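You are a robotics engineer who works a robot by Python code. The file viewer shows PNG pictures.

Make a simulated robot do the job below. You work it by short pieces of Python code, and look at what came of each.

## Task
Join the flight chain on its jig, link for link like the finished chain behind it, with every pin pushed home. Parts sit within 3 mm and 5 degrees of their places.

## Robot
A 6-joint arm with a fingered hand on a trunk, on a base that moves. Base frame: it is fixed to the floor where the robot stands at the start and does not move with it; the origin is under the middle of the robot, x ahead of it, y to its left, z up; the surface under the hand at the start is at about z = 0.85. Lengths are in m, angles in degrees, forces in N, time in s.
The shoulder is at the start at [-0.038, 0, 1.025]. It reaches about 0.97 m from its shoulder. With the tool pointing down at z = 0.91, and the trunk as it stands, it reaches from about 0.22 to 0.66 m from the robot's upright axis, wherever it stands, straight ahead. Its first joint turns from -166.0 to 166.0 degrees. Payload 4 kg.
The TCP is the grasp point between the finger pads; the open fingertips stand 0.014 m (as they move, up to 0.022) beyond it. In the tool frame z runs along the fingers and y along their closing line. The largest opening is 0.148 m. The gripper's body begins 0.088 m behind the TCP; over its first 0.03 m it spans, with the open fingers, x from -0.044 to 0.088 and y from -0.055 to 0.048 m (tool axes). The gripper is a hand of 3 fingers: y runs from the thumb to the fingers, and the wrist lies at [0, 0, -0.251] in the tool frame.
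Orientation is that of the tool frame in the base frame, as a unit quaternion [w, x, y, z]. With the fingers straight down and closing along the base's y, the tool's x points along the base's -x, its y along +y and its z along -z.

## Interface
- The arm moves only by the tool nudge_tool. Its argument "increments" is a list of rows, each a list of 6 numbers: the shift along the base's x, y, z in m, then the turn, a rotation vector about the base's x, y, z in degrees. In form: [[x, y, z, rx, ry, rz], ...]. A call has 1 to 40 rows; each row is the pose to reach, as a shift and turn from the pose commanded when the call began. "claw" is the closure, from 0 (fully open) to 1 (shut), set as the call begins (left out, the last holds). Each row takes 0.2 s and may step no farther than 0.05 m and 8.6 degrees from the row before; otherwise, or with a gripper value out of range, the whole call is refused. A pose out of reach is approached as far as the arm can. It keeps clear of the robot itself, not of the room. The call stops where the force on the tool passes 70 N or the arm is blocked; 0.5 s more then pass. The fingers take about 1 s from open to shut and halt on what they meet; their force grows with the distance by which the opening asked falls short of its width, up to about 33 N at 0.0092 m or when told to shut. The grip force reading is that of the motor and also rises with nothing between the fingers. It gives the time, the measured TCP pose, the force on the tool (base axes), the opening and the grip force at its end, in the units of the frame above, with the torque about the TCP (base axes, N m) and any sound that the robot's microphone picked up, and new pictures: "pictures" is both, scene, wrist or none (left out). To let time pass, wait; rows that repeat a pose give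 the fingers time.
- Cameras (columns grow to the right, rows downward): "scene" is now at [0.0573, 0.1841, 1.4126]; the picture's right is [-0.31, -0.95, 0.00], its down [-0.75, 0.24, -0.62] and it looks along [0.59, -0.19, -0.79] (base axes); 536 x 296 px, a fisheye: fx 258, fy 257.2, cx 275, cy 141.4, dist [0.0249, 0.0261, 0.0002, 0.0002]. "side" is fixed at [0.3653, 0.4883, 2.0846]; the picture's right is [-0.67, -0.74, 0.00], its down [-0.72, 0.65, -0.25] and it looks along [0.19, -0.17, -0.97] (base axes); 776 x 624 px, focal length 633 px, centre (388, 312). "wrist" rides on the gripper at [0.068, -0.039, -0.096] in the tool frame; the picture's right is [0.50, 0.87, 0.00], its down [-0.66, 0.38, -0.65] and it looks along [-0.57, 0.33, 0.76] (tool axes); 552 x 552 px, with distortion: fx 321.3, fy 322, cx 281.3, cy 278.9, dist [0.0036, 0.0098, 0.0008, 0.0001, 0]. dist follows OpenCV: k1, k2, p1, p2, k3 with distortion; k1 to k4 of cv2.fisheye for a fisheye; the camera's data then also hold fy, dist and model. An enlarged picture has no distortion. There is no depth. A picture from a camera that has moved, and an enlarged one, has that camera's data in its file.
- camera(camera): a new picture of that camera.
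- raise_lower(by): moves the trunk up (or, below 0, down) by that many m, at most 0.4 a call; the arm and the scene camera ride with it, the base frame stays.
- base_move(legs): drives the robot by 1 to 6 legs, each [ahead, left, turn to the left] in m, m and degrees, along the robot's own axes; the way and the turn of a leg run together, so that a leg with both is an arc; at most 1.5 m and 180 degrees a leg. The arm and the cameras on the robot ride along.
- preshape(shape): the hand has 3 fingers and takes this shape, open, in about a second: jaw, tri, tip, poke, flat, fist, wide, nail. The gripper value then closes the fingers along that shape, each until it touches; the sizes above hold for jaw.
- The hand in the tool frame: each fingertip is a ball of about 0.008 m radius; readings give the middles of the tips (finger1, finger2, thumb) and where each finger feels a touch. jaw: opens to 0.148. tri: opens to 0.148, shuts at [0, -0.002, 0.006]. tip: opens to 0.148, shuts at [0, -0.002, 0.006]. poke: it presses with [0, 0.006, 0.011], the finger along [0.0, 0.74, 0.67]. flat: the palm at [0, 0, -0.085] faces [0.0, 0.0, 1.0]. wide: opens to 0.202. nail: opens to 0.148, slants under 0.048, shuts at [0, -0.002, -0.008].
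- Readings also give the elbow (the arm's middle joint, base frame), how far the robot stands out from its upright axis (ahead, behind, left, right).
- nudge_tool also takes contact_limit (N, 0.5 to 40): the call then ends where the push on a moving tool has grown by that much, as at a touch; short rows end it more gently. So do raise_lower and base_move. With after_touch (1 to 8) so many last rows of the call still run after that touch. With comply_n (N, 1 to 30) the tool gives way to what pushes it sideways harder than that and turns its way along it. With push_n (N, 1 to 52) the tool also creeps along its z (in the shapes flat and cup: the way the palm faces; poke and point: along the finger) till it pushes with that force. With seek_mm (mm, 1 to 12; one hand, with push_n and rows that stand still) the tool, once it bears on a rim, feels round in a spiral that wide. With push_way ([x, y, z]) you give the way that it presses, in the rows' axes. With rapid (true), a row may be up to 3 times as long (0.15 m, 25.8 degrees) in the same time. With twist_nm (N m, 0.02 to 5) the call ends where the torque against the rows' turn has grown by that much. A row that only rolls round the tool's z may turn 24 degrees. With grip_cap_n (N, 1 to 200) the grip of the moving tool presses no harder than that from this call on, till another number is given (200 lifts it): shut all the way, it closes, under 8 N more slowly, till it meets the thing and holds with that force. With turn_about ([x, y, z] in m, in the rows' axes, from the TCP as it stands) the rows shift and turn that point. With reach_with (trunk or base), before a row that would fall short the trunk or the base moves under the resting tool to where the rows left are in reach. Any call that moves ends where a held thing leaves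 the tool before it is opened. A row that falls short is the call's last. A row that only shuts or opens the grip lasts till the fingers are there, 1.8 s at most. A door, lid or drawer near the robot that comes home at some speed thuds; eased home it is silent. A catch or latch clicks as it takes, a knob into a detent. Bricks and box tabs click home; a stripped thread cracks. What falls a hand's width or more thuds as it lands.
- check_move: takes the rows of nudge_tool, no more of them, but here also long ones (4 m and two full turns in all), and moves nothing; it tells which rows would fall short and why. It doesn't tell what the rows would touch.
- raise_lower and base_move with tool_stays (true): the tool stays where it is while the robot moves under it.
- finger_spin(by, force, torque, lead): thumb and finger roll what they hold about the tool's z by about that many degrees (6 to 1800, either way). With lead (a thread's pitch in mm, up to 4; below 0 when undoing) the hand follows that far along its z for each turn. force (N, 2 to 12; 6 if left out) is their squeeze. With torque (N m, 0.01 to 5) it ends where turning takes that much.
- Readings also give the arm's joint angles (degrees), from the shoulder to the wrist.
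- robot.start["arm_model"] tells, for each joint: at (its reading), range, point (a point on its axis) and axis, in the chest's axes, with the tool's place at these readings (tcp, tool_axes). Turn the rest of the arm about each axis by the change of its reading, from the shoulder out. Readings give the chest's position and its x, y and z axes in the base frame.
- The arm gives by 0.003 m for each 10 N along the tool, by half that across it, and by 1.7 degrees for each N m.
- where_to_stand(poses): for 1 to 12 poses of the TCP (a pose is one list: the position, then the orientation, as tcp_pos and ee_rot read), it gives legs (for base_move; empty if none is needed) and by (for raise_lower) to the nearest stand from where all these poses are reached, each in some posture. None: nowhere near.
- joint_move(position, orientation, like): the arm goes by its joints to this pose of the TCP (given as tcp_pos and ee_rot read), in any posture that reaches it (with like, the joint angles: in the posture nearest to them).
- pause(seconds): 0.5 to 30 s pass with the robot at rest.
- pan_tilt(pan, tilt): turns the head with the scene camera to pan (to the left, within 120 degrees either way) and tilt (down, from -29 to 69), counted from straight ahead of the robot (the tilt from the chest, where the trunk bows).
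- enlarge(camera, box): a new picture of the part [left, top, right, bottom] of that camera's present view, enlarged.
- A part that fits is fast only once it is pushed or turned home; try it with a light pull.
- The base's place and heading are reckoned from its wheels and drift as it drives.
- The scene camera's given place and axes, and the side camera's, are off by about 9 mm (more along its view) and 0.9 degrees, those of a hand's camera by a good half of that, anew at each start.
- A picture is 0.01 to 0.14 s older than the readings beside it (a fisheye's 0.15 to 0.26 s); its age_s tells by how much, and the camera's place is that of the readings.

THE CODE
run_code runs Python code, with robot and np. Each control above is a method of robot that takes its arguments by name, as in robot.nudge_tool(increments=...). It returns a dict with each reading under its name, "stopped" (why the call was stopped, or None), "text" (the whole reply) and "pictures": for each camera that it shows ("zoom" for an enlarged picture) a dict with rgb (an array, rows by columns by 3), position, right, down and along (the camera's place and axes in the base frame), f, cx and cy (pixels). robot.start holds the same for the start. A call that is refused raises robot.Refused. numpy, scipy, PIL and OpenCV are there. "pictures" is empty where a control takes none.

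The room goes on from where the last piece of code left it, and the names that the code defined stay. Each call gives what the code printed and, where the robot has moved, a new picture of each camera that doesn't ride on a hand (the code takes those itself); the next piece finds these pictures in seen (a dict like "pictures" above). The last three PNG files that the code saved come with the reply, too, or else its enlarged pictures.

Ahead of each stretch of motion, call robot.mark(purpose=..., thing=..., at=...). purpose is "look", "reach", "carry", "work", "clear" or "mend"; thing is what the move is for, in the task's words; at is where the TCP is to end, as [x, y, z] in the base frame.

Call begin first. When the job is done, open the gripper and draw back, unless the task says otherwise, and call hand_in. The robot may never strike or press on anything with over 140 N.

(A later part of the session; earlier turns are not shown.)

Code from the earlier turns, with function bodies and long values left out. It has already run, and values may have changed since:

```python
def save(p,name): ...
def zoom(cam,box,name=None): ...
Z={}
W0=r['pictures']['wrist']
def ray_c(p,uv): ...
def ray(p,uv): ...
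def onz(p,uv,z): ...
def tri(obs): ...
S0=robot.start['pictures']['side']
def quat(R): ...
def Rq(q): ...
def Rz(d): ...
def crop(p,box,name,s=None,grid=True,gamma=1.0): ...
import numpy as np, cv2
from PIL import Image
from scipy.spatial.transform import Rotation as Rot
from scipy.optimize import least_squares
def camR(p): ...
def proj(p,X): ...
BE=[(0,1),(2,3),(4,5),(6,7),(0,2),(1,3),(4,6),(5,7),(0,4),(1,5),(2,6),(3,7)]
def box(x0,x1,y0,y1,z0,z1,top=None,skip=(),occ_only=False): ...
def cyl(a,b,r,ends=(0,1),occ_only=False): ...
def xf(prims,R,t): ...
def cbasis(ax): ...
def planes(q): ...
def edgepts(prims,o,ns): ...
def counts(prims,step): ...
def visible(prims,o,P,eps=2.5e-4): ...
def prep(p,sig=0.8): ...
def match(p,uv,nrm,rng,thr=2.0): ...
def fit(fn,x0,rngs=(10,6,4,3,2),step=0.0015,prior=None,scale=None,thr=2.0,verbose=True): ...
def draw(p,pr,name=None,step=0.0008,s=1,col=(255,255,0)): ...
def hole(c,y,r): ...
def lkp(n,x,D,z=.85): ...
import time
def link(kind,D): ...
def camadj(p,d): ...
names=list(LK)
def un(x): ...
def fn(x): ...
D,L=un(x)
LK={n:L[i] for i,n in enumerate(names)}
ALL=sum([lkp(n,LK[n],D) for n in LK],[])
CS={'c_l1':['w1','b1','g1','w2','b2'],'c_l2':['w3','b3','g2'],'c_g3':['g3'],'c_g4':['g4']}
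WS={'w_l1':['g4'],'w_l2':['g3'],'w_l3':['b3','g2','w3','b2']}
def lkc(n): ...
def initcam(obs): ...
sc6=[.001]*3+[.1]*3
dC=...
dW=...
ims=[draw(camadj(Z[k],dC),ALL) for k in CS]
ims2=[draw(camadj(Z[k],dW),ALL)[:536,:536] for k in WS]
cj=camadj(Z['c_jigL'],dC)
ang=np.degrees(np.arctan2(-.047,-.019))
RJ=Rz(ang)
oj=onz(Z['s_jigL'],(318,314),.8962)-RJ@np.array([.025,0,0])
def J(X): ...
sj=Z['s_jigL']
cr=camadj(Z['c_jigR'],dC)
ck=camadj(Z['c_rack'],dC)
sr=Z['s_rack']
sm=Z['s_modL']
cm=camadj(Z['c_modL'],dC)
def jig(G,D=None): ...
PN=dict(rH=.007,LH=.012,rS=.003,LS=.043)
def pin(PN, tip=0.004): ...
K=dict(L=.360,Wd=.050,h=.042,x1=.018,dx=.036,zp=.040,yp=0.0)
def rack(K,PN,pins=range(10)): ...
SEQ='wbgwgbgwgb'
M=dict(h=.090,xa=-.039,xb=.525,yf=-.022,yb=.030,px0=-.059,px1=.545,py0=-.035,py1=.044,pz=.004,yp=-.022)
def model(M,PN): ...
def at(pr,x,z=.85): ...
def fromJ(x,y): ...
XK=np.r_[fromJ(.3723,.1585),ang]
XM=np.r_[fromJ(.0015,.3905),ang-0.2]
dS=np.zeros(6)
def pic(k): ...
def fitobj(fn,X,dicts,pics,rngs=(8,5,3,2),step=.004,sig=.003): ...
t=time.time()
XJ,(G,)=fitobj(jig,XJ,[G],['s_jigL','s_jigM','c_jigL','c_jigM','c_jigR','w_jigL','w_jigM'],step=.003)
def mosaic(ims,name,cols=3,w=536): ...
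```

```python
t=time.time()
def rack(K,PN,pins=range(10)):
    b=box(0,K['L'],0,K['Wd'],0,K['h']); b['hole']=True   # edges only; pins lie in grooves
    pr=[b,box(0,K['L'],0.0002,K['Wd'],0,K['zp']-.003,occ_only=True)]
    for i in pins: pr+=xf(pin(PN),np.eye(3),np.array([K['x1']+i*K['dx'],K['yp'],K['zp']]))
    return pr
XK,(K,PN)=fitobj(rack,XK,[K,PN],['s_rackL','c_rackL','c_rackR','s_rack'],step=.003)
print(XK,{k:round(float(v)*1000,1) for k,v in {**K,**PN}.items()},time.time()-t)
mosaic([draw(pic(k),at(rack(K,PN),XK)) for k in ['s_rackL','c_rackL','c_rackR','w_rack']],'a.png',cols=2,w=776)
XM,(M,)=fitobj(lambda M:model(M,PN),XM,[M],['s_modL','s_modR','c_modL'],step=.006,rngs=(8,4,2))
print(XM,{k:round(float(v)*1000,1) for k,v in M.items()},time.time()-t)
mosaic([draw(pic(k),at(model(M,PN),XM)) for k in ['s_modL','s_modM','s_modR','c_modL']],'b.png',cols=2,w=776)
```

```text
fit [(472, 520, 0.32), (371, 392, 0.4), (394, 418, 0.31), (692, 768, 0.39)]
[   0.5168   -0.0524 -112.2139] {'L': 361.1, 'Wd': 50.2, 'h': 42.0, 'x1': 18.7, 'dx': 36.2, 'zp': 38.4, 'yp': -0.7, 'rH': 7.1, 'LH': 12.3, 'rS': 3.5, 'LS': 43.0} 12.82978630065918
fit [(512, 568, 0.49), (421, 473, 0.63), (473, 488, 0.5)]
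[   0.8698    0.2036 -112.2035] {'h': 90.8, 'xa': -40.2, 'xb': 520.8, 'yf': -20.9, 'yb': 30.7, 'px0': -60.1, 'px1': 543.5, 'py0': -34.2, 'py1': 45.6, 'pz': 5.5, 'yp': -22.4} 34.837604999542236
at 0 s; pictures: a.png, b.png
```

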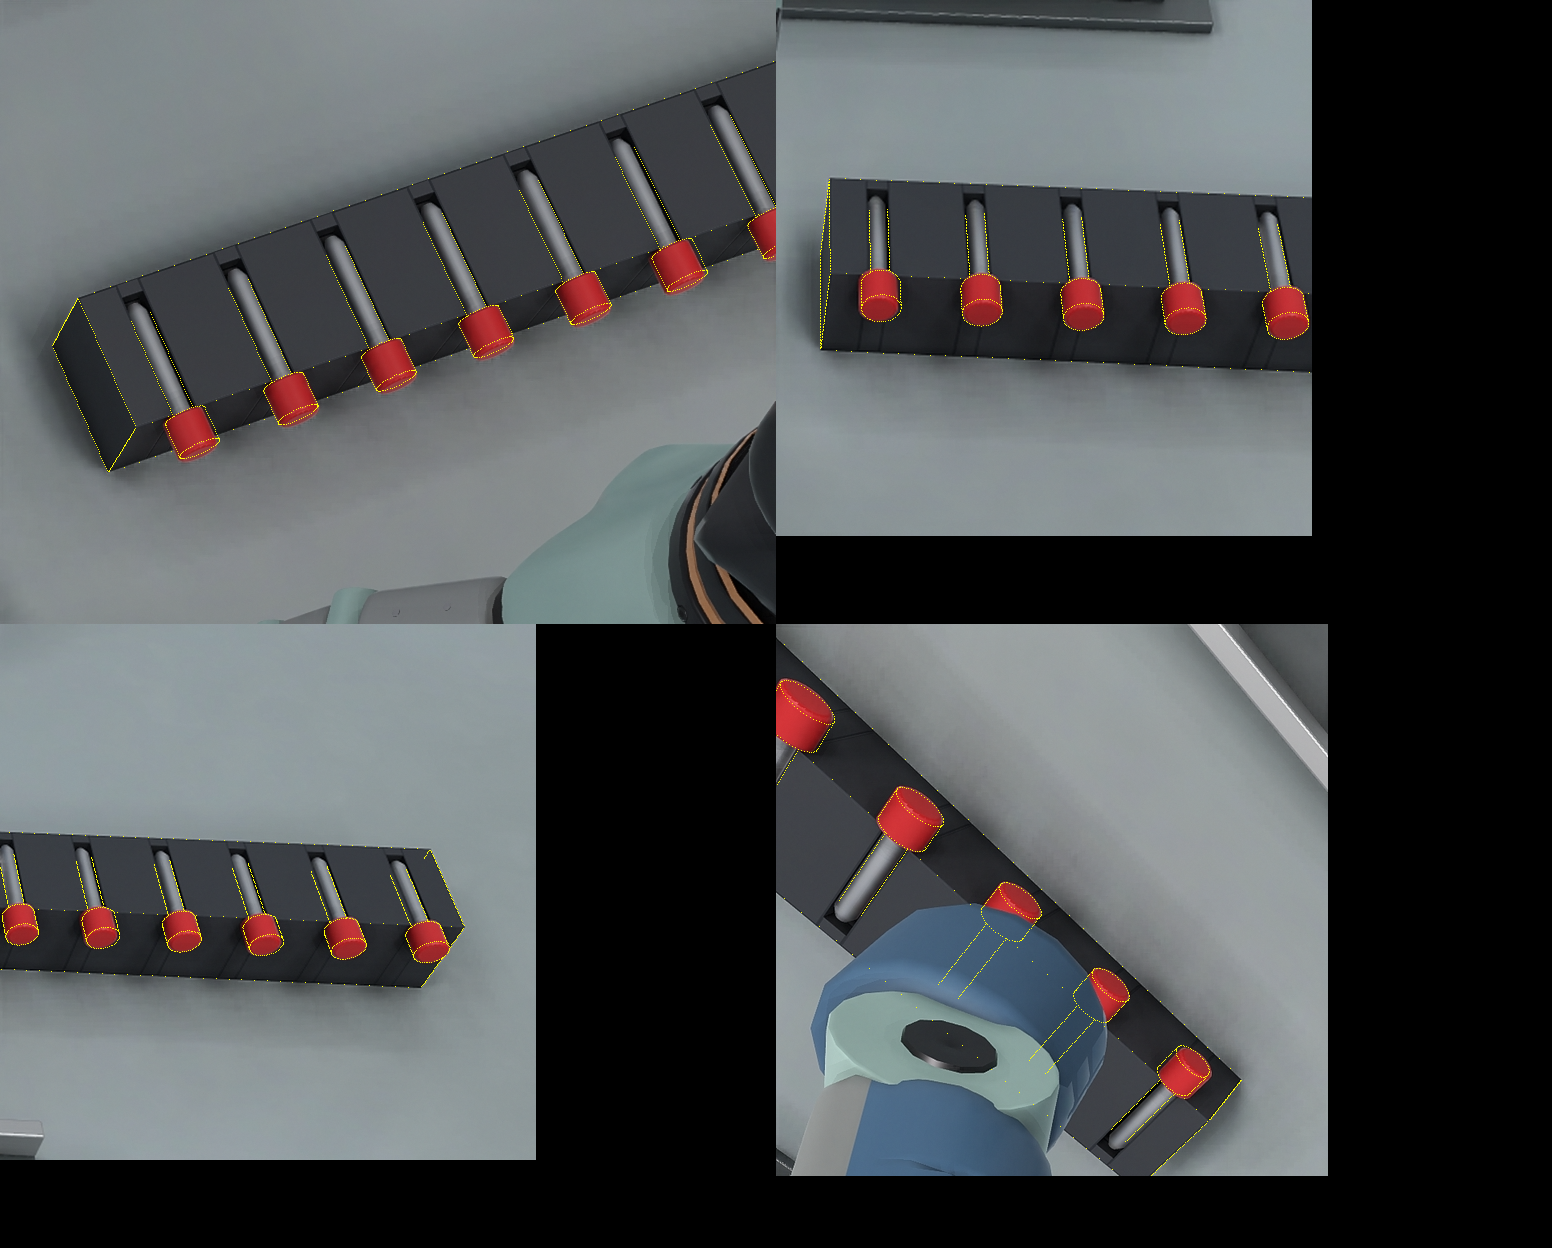

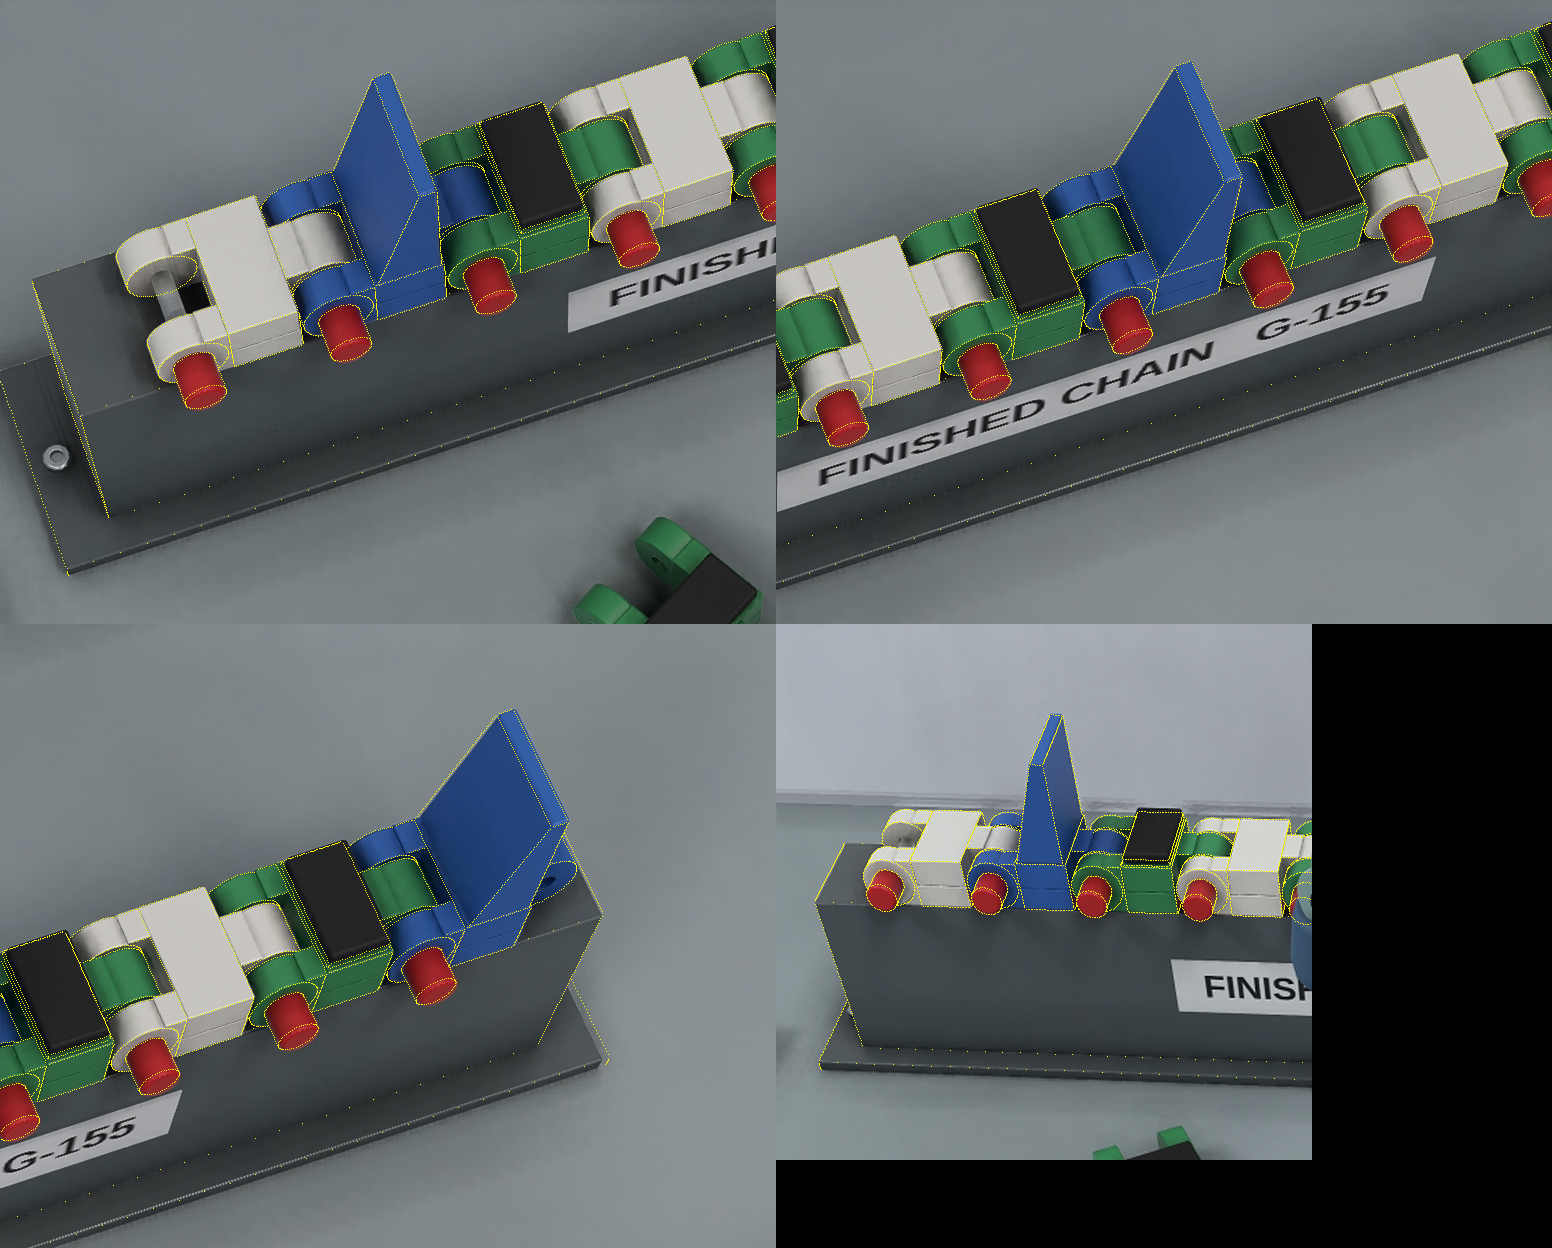

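```python
lib2=r'''
def T4(R=None,t=None):
    T=np.eye(4)
    if R is not None:T[:3,:3]=R
    if t is not None:T[:3,3]=t
    return T
def Tz(x,y,a,z=0.): return T4(Rot.from_euler('z',a,degrees=True).as_matrix(),[x,y,z])
def Td(d): return T4(Rot.from_rotvec(np.radians(d[3:6])).as_matrix(),d[:3])
def dT(T): return np.r_[T[:3,3],np.degrees(Rot.from_matrix(T[:3,:3]).as_rotvec())]
inv=np.linalg.inv
def Tcam(p): return T4(camR(p),p['position'])
def withT(p,T):
    prep(p); q=dict(p); q['R']=T[:3,:3]; q['position']=T[:3,3]; return q
def xT(pr,T): return xf(pr,T[:3,:3],T[:3,3])
def counts(prims,step,cap=250):
    ns=[]
    for q in prims:
        V=q['V']
        if q['k']=='b': ns.append([int(min(cap,np.linalg.norm(V[b]-V[a])/step)) for a,b in BE])
        else: ns.append([max(8,int(2*np.pi*q['r']/step)),int(np.linalg.norm(V[1]-V[0])/step)])
    return ns
def inview(p,pr,m=60):
    h,w=p['rgb'].shape[:2]; out=[]
    o=np.array(p['position']);a=camR(p)[:,2]
    for i,q in enumerate(pr):
        V=q['V']; zz=(V-o)@a
        if zz.max()<0.01: continue
        if zz.min()<0.02: out.append(i); continue
        uv=proj(p,V); mm=m+(q.get('r',0)*p['f']/zz.min())
        if uv[:,0].max()>-mm and uv[:,0].min()<w+mm and uv[:,1].max()>-mm and uv[:,1].min()<h+mm: out.append(i)
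    return out
def gather(p,objs,rng,pxstep,thr):
    """objs: list of (prims,T,use). returns matches per object"""
    pr=[];oid=[]
    for j,ob in enumerate(objs):
        w=xT(ob[0],ob[1])
        if len(ob)>2 and not ob[2]:
            for q in w:q['occ']=True
        pr+=w; oid+=[j]*len(w)
    keep=inview(p,pr); pr=[pr[i] for i in keep]; oid=np.array([oid[i] for i in keep])
    if not any(not q['occ'] for q in pr): return None
    o=np.array(p['position'])
    ns=[counts([q],max(pxstep*max(0.08,np.linalg.norm(q['V'].mean(0)-o))/p['f'],3e-4))[0] for q in pr]
    try: P,T,I=edgepts(pr,o,ns)
    except ValueError: return None
    uv=proj(p,P); t=proj(p,P+T*1e-4)-uv; t/=np.linalg.norm(t,axis=1)[:,None]+1e-12; n=np.c_[-t[:,1],t[:,0]]
    h,w=p['rgb'].shape[:2]
    ok=(uv[:,0]>4)&(uv[:,0]<w-5)&(uv[:,1]>4)&(uv[:,1]<h-5)&((P-o)@camR(p)[:,2]>0.02)
    idx=np.where(ok)[0]
    if len(idx): idx=idx[visible(pr,o,P[idx])]
    if p.get('mask') is not None and len(idx): idx=idx[~p['mask'][uv[idx,1].astype(int),uv[idx,0].astype(int)]]
    if len(idx)==0: return None
    off,g,mag=match(p,uv[idx],n[idx],rng,thr); nv=len(idx); idx=idx[g]
    ob=oid[I[idx]]; L=np.zeros((len(idx),3))
    for j in np.unique(ob):
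        T=objs[j][1]; L[ob==j]=(P[idx][ob==j]-T[:3,3])@T[:3,:3]
    return dict(L=L,ob=ob,uv=uv[idx]+n[idx]*off[g,None],n=n[idx],w=np.minimum(1,mag[g]/6)**.5*p.get('w',1),nv=nv,obs=np.unique(ob))
def fit2(fn,x0,rngs=(8,5,3,2),pxstep=6,prior=None,scale=None,thr=2.0,verbose=True):
    """fn(x)-> list of (pic,Tcam,objs)"""
    x=np.array(x0,float); scale=np.array(scale if scale is not None else np.ones(len(x)),float)
    for rng in rngs:
        M=[gather(withT(p,Tc),objs,rng,pxstep,thr) for p,Tc,objs in fn(x)]
        def res(y,split=False):
            xx=y*scale; R=[]
            for (p,Tc,objs),m in zip(fn(xx),M):
                if m is None: R.append(np.zeros(0)); continue
                Ts=np.array([ob[1] for ob in objs])[m['ob']]
                P=np.einsum('nij,nj->ni',Ts[:,:3,:3],m['L'])+Ts[:,:3,3]
                R.append(((proj(withT(p,Tc),P)-m['uv'])*m['n']).sum(1)*m['w'])
            if split: return R
            r=np.concatenate(R); c=max(0.6,rng/4); r=np.sign(r)*c*np.sqrt(np.log1p((r/c)**2))
            return r if prior is None else np.r_[r,prior(xx)]
        y0=x/scale
        s=least_squares(lambda d:res(y0+d),np.zeros(len(x)),max_nfev=15,diff_step=None); x=(y0+s.x)*scale
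    R=res(x/scale,True)
    fit2.info=[(len(r),m['nv'] if m else 0,round(float(np.median(np.abs(r))),2) if len(r) else None) for r,m in zip(R,M)]
    fit2.score=sum(int((np.abs(r)<0.8).sum()) for r in R)/max(1,sum(m['nv'] for m in M if m))
    if verbose: print('fit',fit2.info,'score %.2f'%fit2.score)
    try: fit2.sd=np.sqrt(np.diag(np.linalg.inv(s.jac.T@s.jac)))*scale
    except Exception: fit2.sd=None
    return x
def draw2(p,Tc,objs,name=None,s=1,pxstep=3):
    q=withT(p,Tc); pr=sum([xT(o[0],o[1]) for o in objs],[]); pr=[pr[i] for i in inview(q,pr)]
    im=np.ascontiguousarray(np.asarray(p['rgb']).astype(np.uint8))
    if s!=1: im=cv2.resize(im,None,fx=s,fy=s,interpolation=cv2.INTER_CUBIC)
    o=Tc[:3,3]
    if any(not a['occ'] for a in pr):
        ns=[counts([a],max(pxstep/s*max(.08,np.linalg.norm(a['V'].mean(0)-o))/p['f'],2e-4),cap=800)[0] for a in pr]
        P,T,I=edgepts(pr,o,ns); P=P[(P-o)@Tc[:3,2]>0.02]; uv=(proj(q,P)+.5)*s-.5
        ok=(uv[:,0]>=0)&(uv[:,0]<im.shape[1]-1)&(uv[:,1]>=0)&(uv[:,1]<im.shape[0]-1); P=P[ok];uv=uv[ok]
        if len(P):
            uv=np.round(uv[visible(pr,o,P)]).astype(int); im[uv[:,1],uv[:,0]]=(255,255,0)
    if name: Image.fromarray(im).save(name)
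    return im
'''
open('lib2.py','w').write(lib2); exec(lib2)
G.update(zj=.040,xa=-.040,xb=.520,yf=-.022,yb=.031,fy=.023,fz=.0535,px0=-.060,px1=.540,py0=-.035,py1=.045,pz=.005,ax0=-.037,ax1=-.013,ay=.022,rb=.004,rt=.002,ry=.0075,ryt=.008,rz=.009)
PN.update(rH=.007,LH=.012,rS=.003,LS=.044); K.update(L=.360,Wd=.050,h=.042,x1=.018,dx=.036,zp=.0384,yp=-.0006)
M.update(h=.090,xa=-.040,xb=.520,yf=-.0215,yb=.031,px0=-.060,px1=.540,py0=-.035,py1=.045,pz=.005,yp=-.022)
LM={k:link(k,D) for k in 'wbg'}; JIG=jig(G); RACK=rack(K,PN); MOD=model(M,PN)
TBJ0=Tz(XJ[0],XJ[1],XJ[2],.85)
def toJ(x): 
    T=inv(TBJ0)@Tz(x[0],x[1],x[2],.85); return np.array([T[0,3],T[1,3],np.degrees(np.arctan2(T[1,0],T[0,0]))])
C0={c:inv(TBJ0)@Tcam(pic(k)) for c,k in dict(s='s_l1',c='c_l1',w='w_l1').items()}
views=['s_l1','s_l2','s_l3','s_l4','s_b2','s_jigL','s_jigM','s_modL','s_modR','s_rackL','c_l1','c_l2','c_g3','c_g4','c_jigL','c_jigM','c_jigR','c_rackL','c_rackR','c_modL','w_l1','w_l2','w_l3','w_jigL','w_jigM','w_jigR']
x0=np.r_[np.zeros(18),toJ(XK),toJ(XM),np.concatenate([toJ(LK[n]) for n in names])]
def fn(x):
    C={c:C0[c]@Td(x[6*i:6*i+6]) for i,c in enumerate('scw')}
    objs=[(JIG,np.eye(4)),(RACK,Tz(*x[18:21])),(MOD,Tz(*x[21:24]))]+[(LM[n[0]],Tz(*x[24+3*i:27+3*i])) for i,n in enumerate(names)]
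    return [(Z[k],C[k[0]],objs) for k in views]
t=time.time()
x=fit2(fn,x0,rngs=(5,3,2),pxstep=8,scale=np.r_[sc6*3,[.001,.001,.1]*12]); print(time.time()-t)
CJ={c:C0[c]@Td(x[6*i:6*i+6]) for i,c in enumerate('scw')}
PK=x[18:21];PM=x[21:24];LJ={n:x[24+3*i:27+3*i].copy() for i,n in enumerate(names)}
print(x[:18].reshape(3,6),fit2.sd[:18].reshape(3,6),PK,PM,LJ,sep='\n')
for c,k in dict(s='s_l1',c='c_l1',w='w_l1').items():
    T=Tcam(Z[k])@inv(CJ[c]); print(c,T[:3,3],Rot.from_matrix(T[:3,:3]).as_euler('ZYX',degrees=True))
```

```text
fit [(524, 550, 0.43), (851, 924, 0.34), (838, 861, 0.33), (559, 607, 0.49), (538, 568, 0.32), (908, 1007, 0.48), (970, 1025, 0.51), (1272, 1453, 0.36), (925, 1059, 0.44), (574, 653, 0.5), (607, 635, 0.42), (727, 767, 0.42), (340, 363, 0.41), (582, 617, 0.55), (633, 657, 0.5), (703, 725, 0.45), (453, 456, 0.61), (474, 511, 0.42), (347, 380, 0.42), (746, 778, 0.47), (377, 421, 0.5), (352, 391, 0.48), (642, 673, 0.43), (709, 773, 0.43), (643, 679, 0.47), (349, 374, 0.47)] score 0.69
18.004992961883545
[[-0.0009 -0.0104 -0.0007 -0.484   0.045  -0.0141]
 [ 0.0004 -0.0014  0.0008 -0.1288 -0.0674  0.0107]
 [-0.0012  0.0012  0.0006  0.1349  0.1624  0.1091]]
[[0.0003 0.0003 0.0001 0.014  0.0125 0.0043]
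 [0.0001 0.0001 0.0001 0.0078 0.0082 0.004 ]
 [0.0001 0.0001 0.0001 0.0119 0.0087 0.0063]]
[ 0.3711  0.16   -0.0264]
[ 0.      0.3903 -0.0341]
{'w1': array([-0.2911,  0.5647,  1.319 ]), 'b1': array([-0.2809,  0.4682, -0.6804]), 'g1': array([  -0.2361,    0.345 , -178.3433]), 'w2': array([ -0.1205,   0.3478, -95.5459]), 'b2': array([  -0.2814,    0.26  , -157.1338]), 'w3': array([-0.2607,  0.1565, 57.7028]), 'b3': array([-0.0801,  0.1345, 85.5074]), 'g2': array([-0.1844,  0.0117, 49.5594]), 'g3': array([  0.1373,   0.2582, -60.5486]), 'g4': array([  0.2759,   0.1168, -87.2327])}
s [0.509  0.3512 0.8484] [-112.2306   -0.1187    0.4715]
c [0.5023 0.3436 0.8439] [-112.2009   -0.7075    0.1681]
w [0.4984 0.3585 0.8473] [-112.2206    0.3748   -0.2981]
at 0 s; pictures: none, as the robot has not moved
```

```python
def PJ(p,c): return withT(p,CJ[c])
Sj=PJ(S0,'s')
Z['s_tFL']=zoom('side',[160,400,330,530],'a.png')
Z['c_tFL']=zoom('scene',[40,150,200,270],'b.png')
Z['c_body']=zoom('scene',[250,200,536,296],'c.png')
```

```text
at 0 s; pictures: a.png, b.png, c.png
```

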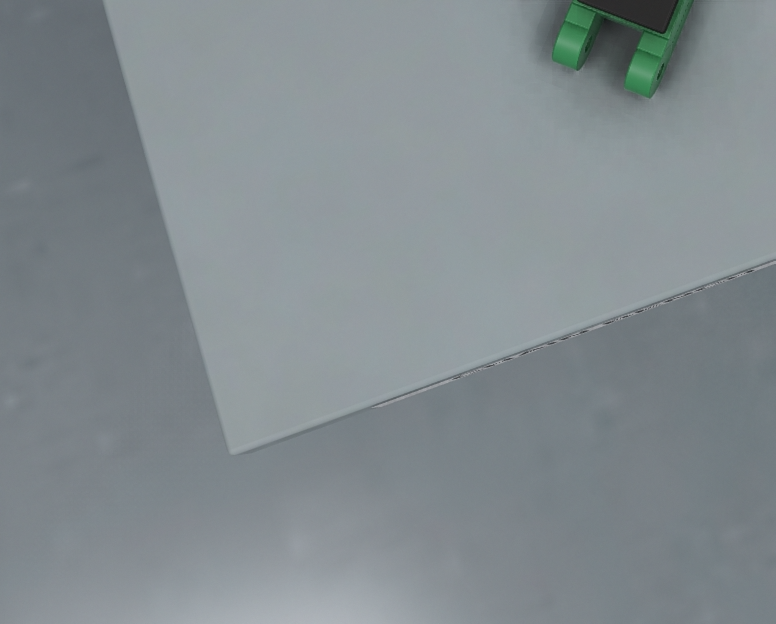

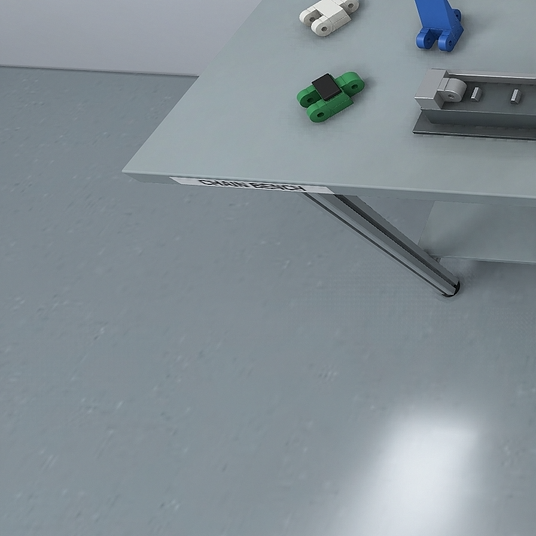

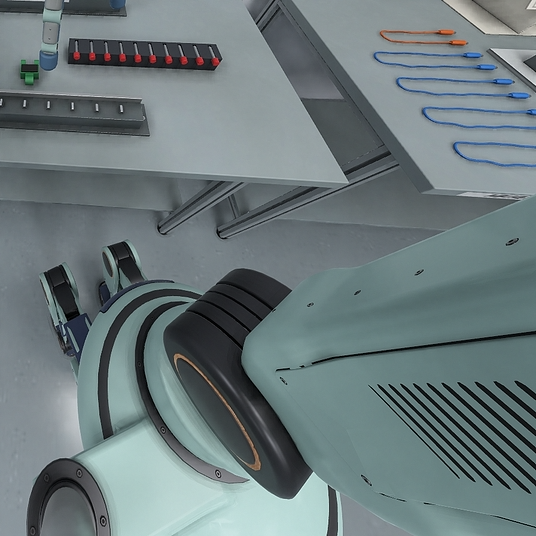

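```python
def pj(k): return withT(Z[k],CJ[k[0]])
print('corner FL',onz(pj('s_tFL'),(231,453),0),onz(pj('s_tFL'),(776,257),0),onz(pj('s_tFL'),(104,0),0),onz(pj('c_tFL'),(123,171),0))
print('front edge',onz(pj('c_body'),(0,162),0),'FR',onz(pj('c_body'),(348,182),0),'other table',onz(pj('c_body'),(432,191),0))
print('leg FL foot',onz(pj('c_tFL'),(451,291),-.85),'leg FR',onz(pj('c_body'),(164,229),-.85),onz(pj('c_body'),(223,235),-.85))
print('wall foot',onz(pj('c_tFL'),(0,67),-.85),onz(pj('c_tFL'),(195,76),-.85))
for z in(-.75,-.7,-.6): print('shelf',z,onz(pj('c_tFL'),(530,262),z),onz(pj('c_body'),(5,199),z),onz(pj('c_body'),(160,208),z))
Z['s_body']=zoom('side',[480,330,776,624]); 
TBJ=Tz(.503,.351,-112.22,.847)
def B(X): return TBJ[:3,:3]@X+TBJ[:3,3]
for nm,a,b in [('blue band left end',(487,273),(101,311)),('blue band right end',(603,177),(174,283)),('knee L',(316,200),(66,264)),('knee R',(430,91),(127,241)),('mast ring bolt',(571,468),(79,474))]:
    X,e=tri([(pj('s_body'),a),(pj('c_body'),b)]); print(nm,B(X),np.round(e,4))
def cJ(x,y,z=0): return B(np.array([x,y,z]))
for nm,(x,y) in dict(w1=(-.291,.565),b1=(-.281,.468)).items():
    for tl in (0,10,20):
        R=TBJ[:3,:3]@Rot.from_euler('x',tl,degrees=True).as_matrix()@np.array([[0,-1,0],[-1,0,0],[0,0,-1.]])
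        r=robot.where_to_stand(poses=[list(cJ(x,y,.03))+quat(R)]); l=r['legs']
        print(nm,tl,l,r['by'], (inv(TBJ)@np.array([l[0][0],l[0][1],.85,1]))[:2] if l else None)
```

```text
corner FL [-0.3991 -0.1087  0.    ] [-0.1631 -0.1096  0.    ] [-0.3993  0.0887  0.    ] [-0.3968 -0.1088  0.    ]
front edge [ 0.2338 -0.1117  0.    ] FR [ 0.8974 -0.108   0.    ] other table [ 1.041  -0.1152  0.    ]
leg FL foot [-0.3466 -0.0194 -0.85  ] leg FR [ 0.855  -0.0113 -0.85  ] [ 1.1015 -0.0181 -0.85  ]
wall foot [-2.2307  0.6136 -0.85  ] [-1.4992  0.6183 -0.85  ]
shelf -0.75 [-0.125   0.0385 -0.75  ] [ 0.1606  0.0388 -0.75  ] [ 0.8169  0.0461 -0.75  ]
shelf -0.7 [-0.1079  0.0237 -0.7   ] [ 0.1667  0.024  -0.7   ] [ 0.7981  0.0311 -0.7   ]
shelf -0.6 [-0.0739 -0.0058 -0.6   ] [ 0.1791 -0.0055 -0.6   ] [ 0.7606  0.0009 -0.6   ]
blue band left end [0.0268 0.0683 0.7068] [0.0009 0.0009]
blue band right end [ 0.0246 -0.0693  0.7549] [0.0002 0.0002]
knee L [0.1478 0.0618 0.3694] [0.0004 0.0004]
knee R [ 0.1463 -0.145   0.3685] [0.0011 0.0011]
mast ring bolt [-0.0919  0.1842  0.869 ] [0.0004 0.0004]
w1 0 [[0.9, 0.9, 0.0]] 0.0 [-0.6584  0.1599]
w1 10 [[0.9, 0.9, 0.0]] 0.0 [-0.6584  0.1599]
w1 20 [[0.9, 0.9, 0.0]] 0.0 [-0.6584  0.1599]
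b1 0 [[0.9, 0.9, 0.0]] 0.0 [-0.6584  0.1599]
b1 10 [[0.9, 0.9, 0.0]] 0.0 [-0.6584  0.1599]
b1 20 [[0.375, 0.45, 0.0]] 0.0 [-0.0432 -0.1559]
at 0 s; pictures: scene, side, 054_zoom.png
```

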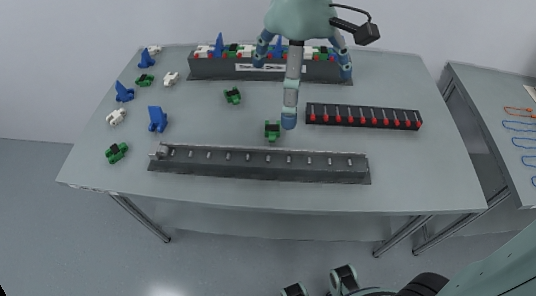

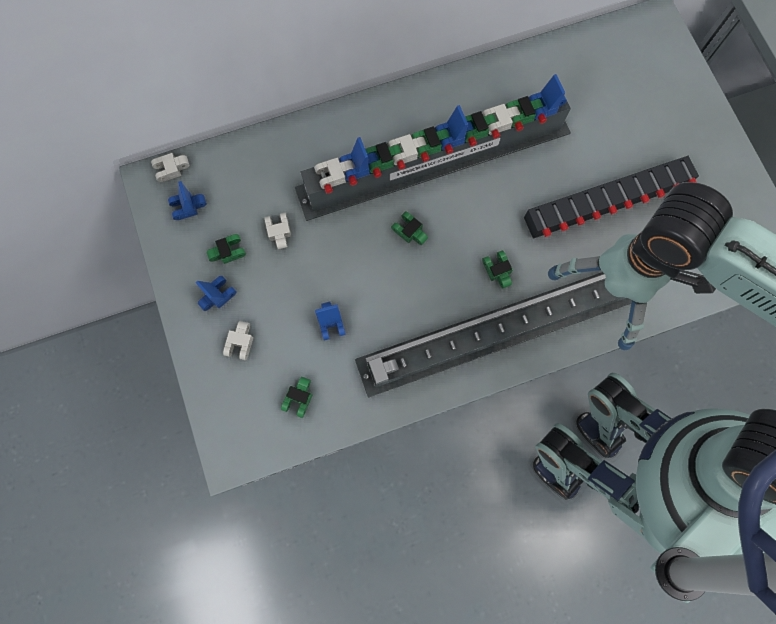

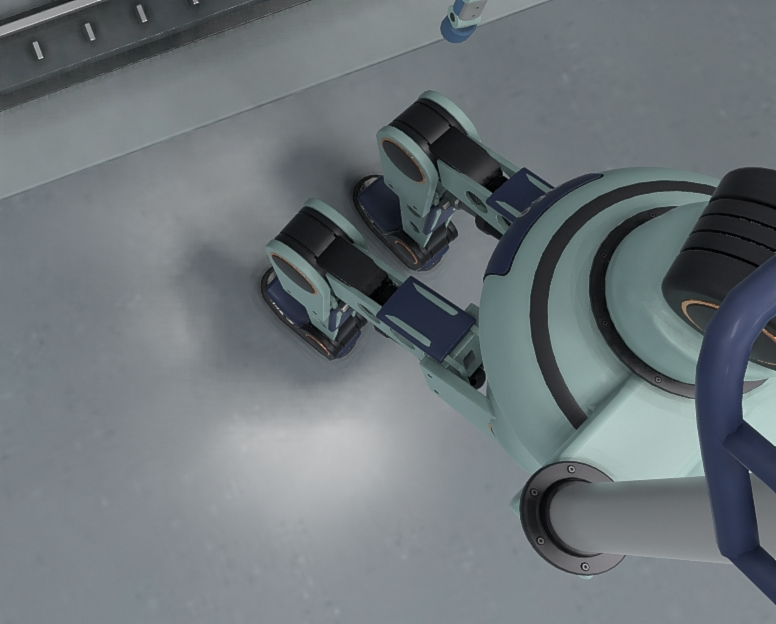

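```python
Z['c_hand']=zoom('scene',[245,20,365,140],'a.png')
Z['w_f2']=zoom('wrist',[245,345,345,445],'b.png')
Z['s_hand']=zoom('side',[535,235,695,363],'c.png')
p=pj('s_l1')
for uv in [(0,160),(250,83),(505,3)]: print(onz(p,uv,0))
```

```text
[-0.3634  0.6086  0.    ]
[-0.2711  0.6079  0.    ]
[-0.1758  0.6077  0.    ]
at 0 s; pictures: a.png, b.png, c.png
```

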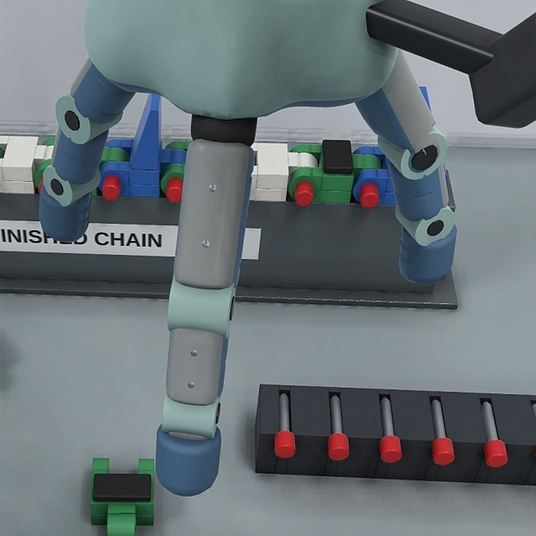

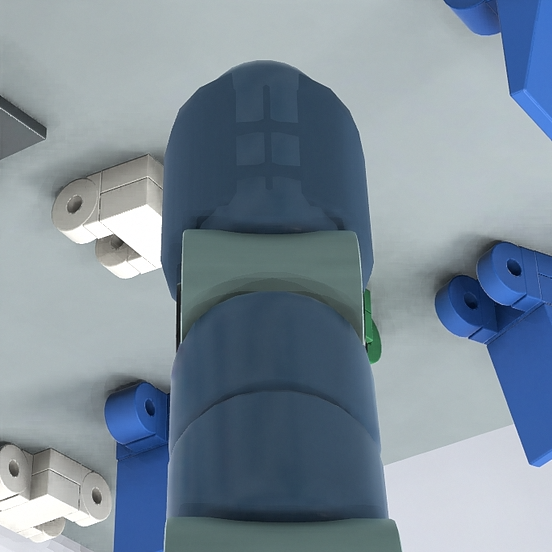

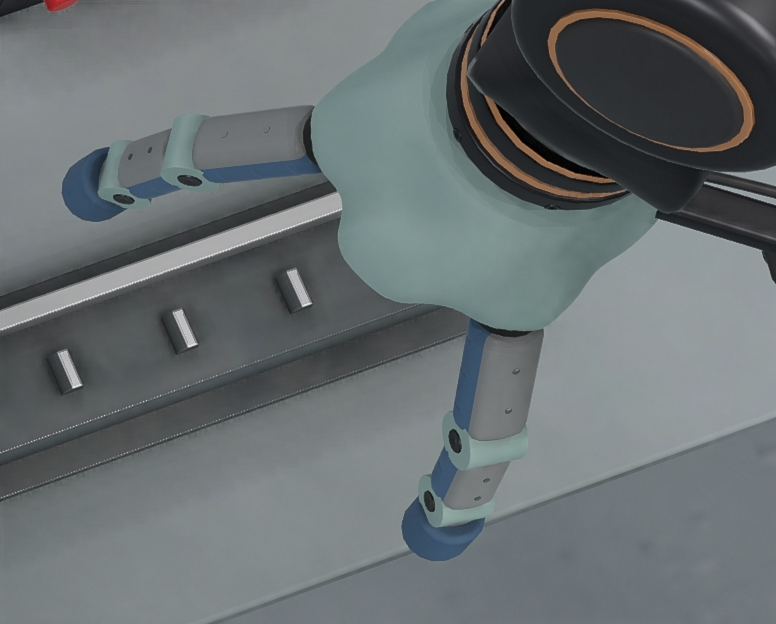

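```python
print('wall',[onz(Sj,uv,-.85) for uv in [(0,352),(150,303)]])
Z['s_h1']=zoom('side',[575,270,704,374]); Z['s_h2']=zoom('side',[530,220,659,324])
Z['c_h1']=zoom('scene',[265,80,315,132]); Z['c_h2']=zoom('scene',[240,25,290,75]); Z['c_h3']=zoom('scene',[320,35,370,85]); Z['c_h1b']=zoom('scene',[268,48,318,98])
Z['w_t']=zoom('wrist',[0,100,130,290]);Z['w_1']=zoom('wrist',[460,100,552,200])
mosaic([Z[k]['rgb'] for k in ['s_h1','s_h2']],'a.png',cols=2,w=776)
mosaic([Z[k]['rgb'] for k in ['c_h1','c_h2','c_h3','c_h1b','w_t','w_1']],'b.png',cols=3,w=536)
```

```text
wall [array([-1.1614,  0.6194, -0.85  ]), array([-0.6468,  0.6153, -0.85  ])]
at 0 s; pictures: a.png, b.png
```

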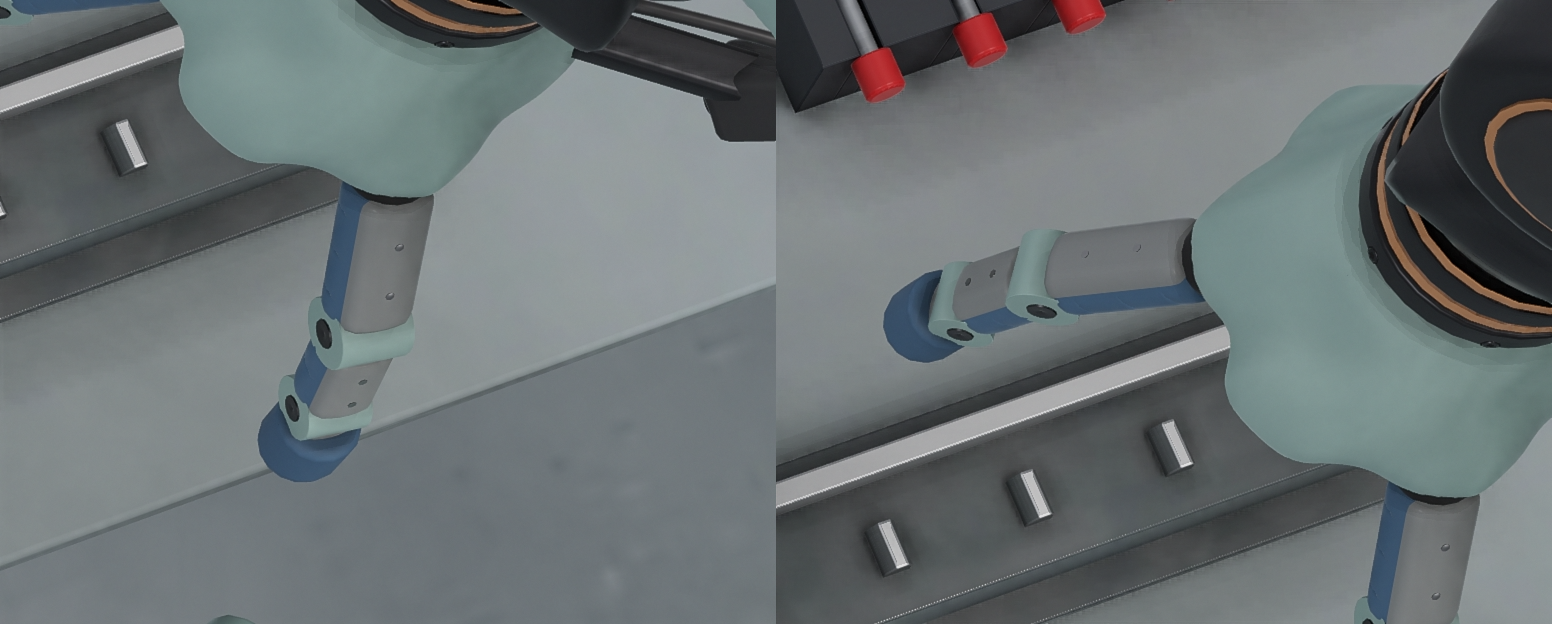

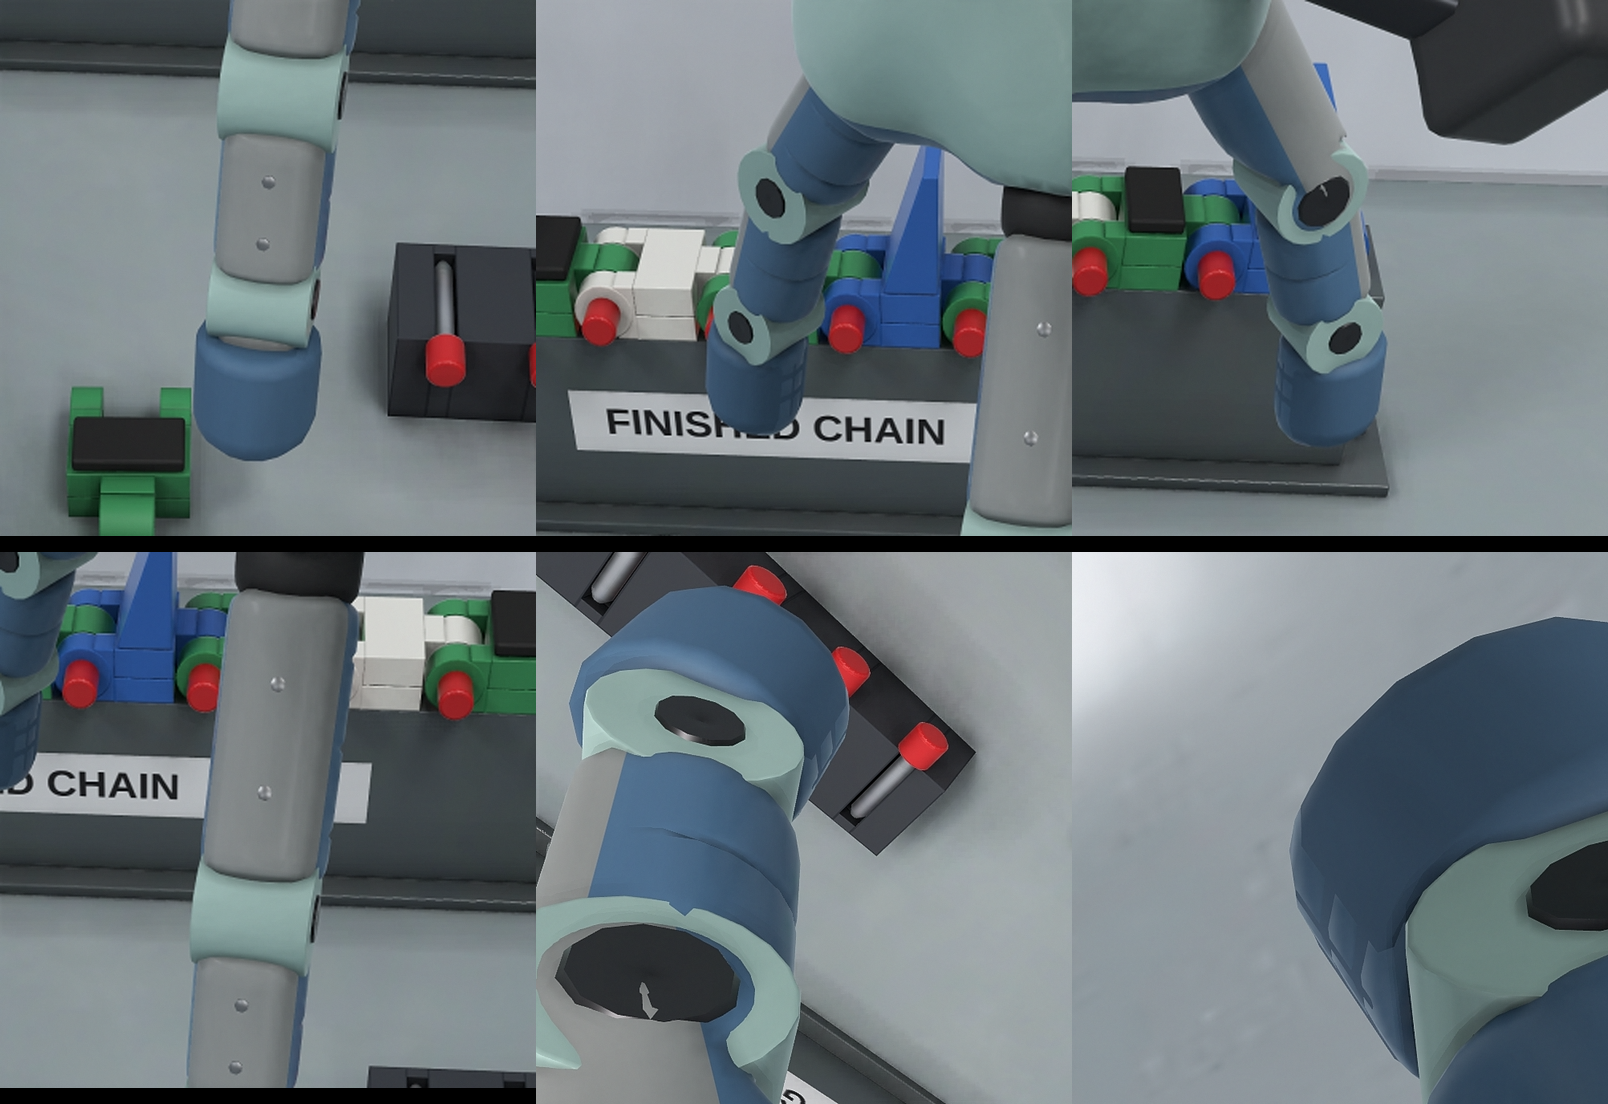

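```python
BETA=dict(f1=30,f2=150,th=-90)
obs=[('s_h1','f1',0,0,(399,247)),('s_h1','f1',1,0,(390,296)),('s_h1','f1',2,0,(362,382)),('s_h1','f1',3,0,(352,404)),('s_h1','f1',4,1,(323,333)),('s_h1','f1',5,1,(292,408)),
('s_h2','f2',0,0,(362,247)),('s_h2','f2',1,0,(309,254)),('s_h2','f2',2,0,(216,273)),('s_h2','f2',3,0,(192,282)),('s_h2','f2',4,-1,(265,311)),('s_h2','f2',5,-1,(184,334)),
('c_h1','f1',2,0,(268,182)),('c_h1','f1',3,0,(262,244)),('c_h1b','f1',0,0,(278,132)),('c_h1b','f1',1,0,(264,241)),
('c_h2','f2',4,-1,(234,198)),('c_h2','f2',5,-1,(204,327)),('c_h3','th',4,1,(252,201)),('c_h3','th',5,1,(273,339)),('w_t','th',4,1,(111,421)),('w_t','th',5,1,(164,169))]
TB_tool0=T4(Rq(robot.start['ee_rot']),robot.start['tcp_pos'])
def hres(x):
    Tbj=Tz(x[0],x[1],x[2],.847); T=inv(Tbj)@TB_tool0; F=x[3:15].reshape(6,2); r=[]
    for k,f,i,s,uv in obs:
        b=np.radians(BETA[f]); w=s*x[15+(i==5)]
        X=np.array([F[i,0]*np.cos(b)-w*np.sin(b),F[i,0]*np.sin(b)+w*np.cos(b),F[i,1],1]); X=(T@X)[:3]
        o,d=ray(pj(k),(uv[0]+.5,uv[1]+.5)); e=np.cross(X-o,d); r+=list(e*1000*(0.3 if k[0]=='w' else 1))
    return np.array(r)
x0=np.r_[.503,.351,-112.22,.06,-.07,.07,-.055,.085,-.03,.087,-.02,.07,-.04,.08,-.01,.01,.009]
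s=least_squares(hres,x0,x_scale=np.r_[.001,.001,.1,[.001]*14]); print(s.x[:3],s.x[3:15].reshape(6,2),s.x[15:]); print(np.linalg.norm(s.fun.reshape(-1,3),axis=1).round(2))
TBJ=Tz(*s.x[:3],.847); Tjt=inv(TBJ)@TB_tool0
# overlay nominal tip balls
ims=[]
for k in ['c_h1','c_h2','c_h3','s_h1','w_f2','w_t']:
    im=Z[k]['rgb'].copy(); p=pj(k)
    for tip in robot.start['fingertips']:
        X=(Tjt@np.r_[tip,1])[:3]; uv=proj(p,X)[0]; zc=(X-p['position'])@p['R'][:,2]
        rr=p['f']*.008/zc
        if abs(uv).max()<3000: cv2.circle(im,(int(uv[0]),int(uv[1])),int(rr),(255,255,0),1)
    ims.append(im)
mosaic(ims,'a.png')
Xn=inv(TB_tool0)@Tcam(W0); Xe=inv(Tjt)@CJ['w']; print(Xn,Xe,dT(inv(Xn)@Xe),sep='\n')
```

```text
[   0.503     0.3506 -112.1737] [[ 0.0554 -0.0771]
 [ 0.0642 -0.0647]
 [ 0.0787 -0.0366]
 [ 0.0821 -0.027 ]
 [ 0.0665 -0.0445]
 [ 0.0783 -0.0128]] [0.0088 0.0083]
[0.4  0.5  0.41 0.59 0.37 0.46 0.54 0.28 0.25 0.19 0.24 0.33 0.6  0.64 0.65 0.65 0.82 0.63 0.53 0.25 0.29 0.26]
[[ 0.4977 -0.6561 -0.5673  0.0683]
 [ 0.8674  0.3776  0.3242 -0.0374]
 [ 0.0015 -0.6534  0.757  -0.0958]
 [ 0.      0.      0.      1.    ]]
[[ 0.4984 -0.6543 -0.5688  0.0644]
 [ 0.8669  0.3833  0.3186 -0.0421]
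 [ 0.0096 -0.6519  0.7583 -0.0976]
 [ 0.      0.      0.      1.    ]]
[-0.006   0.002  -0.0007  0.113  -0.3222 -0.339 ]
at 0 s; pictures: a.png
```

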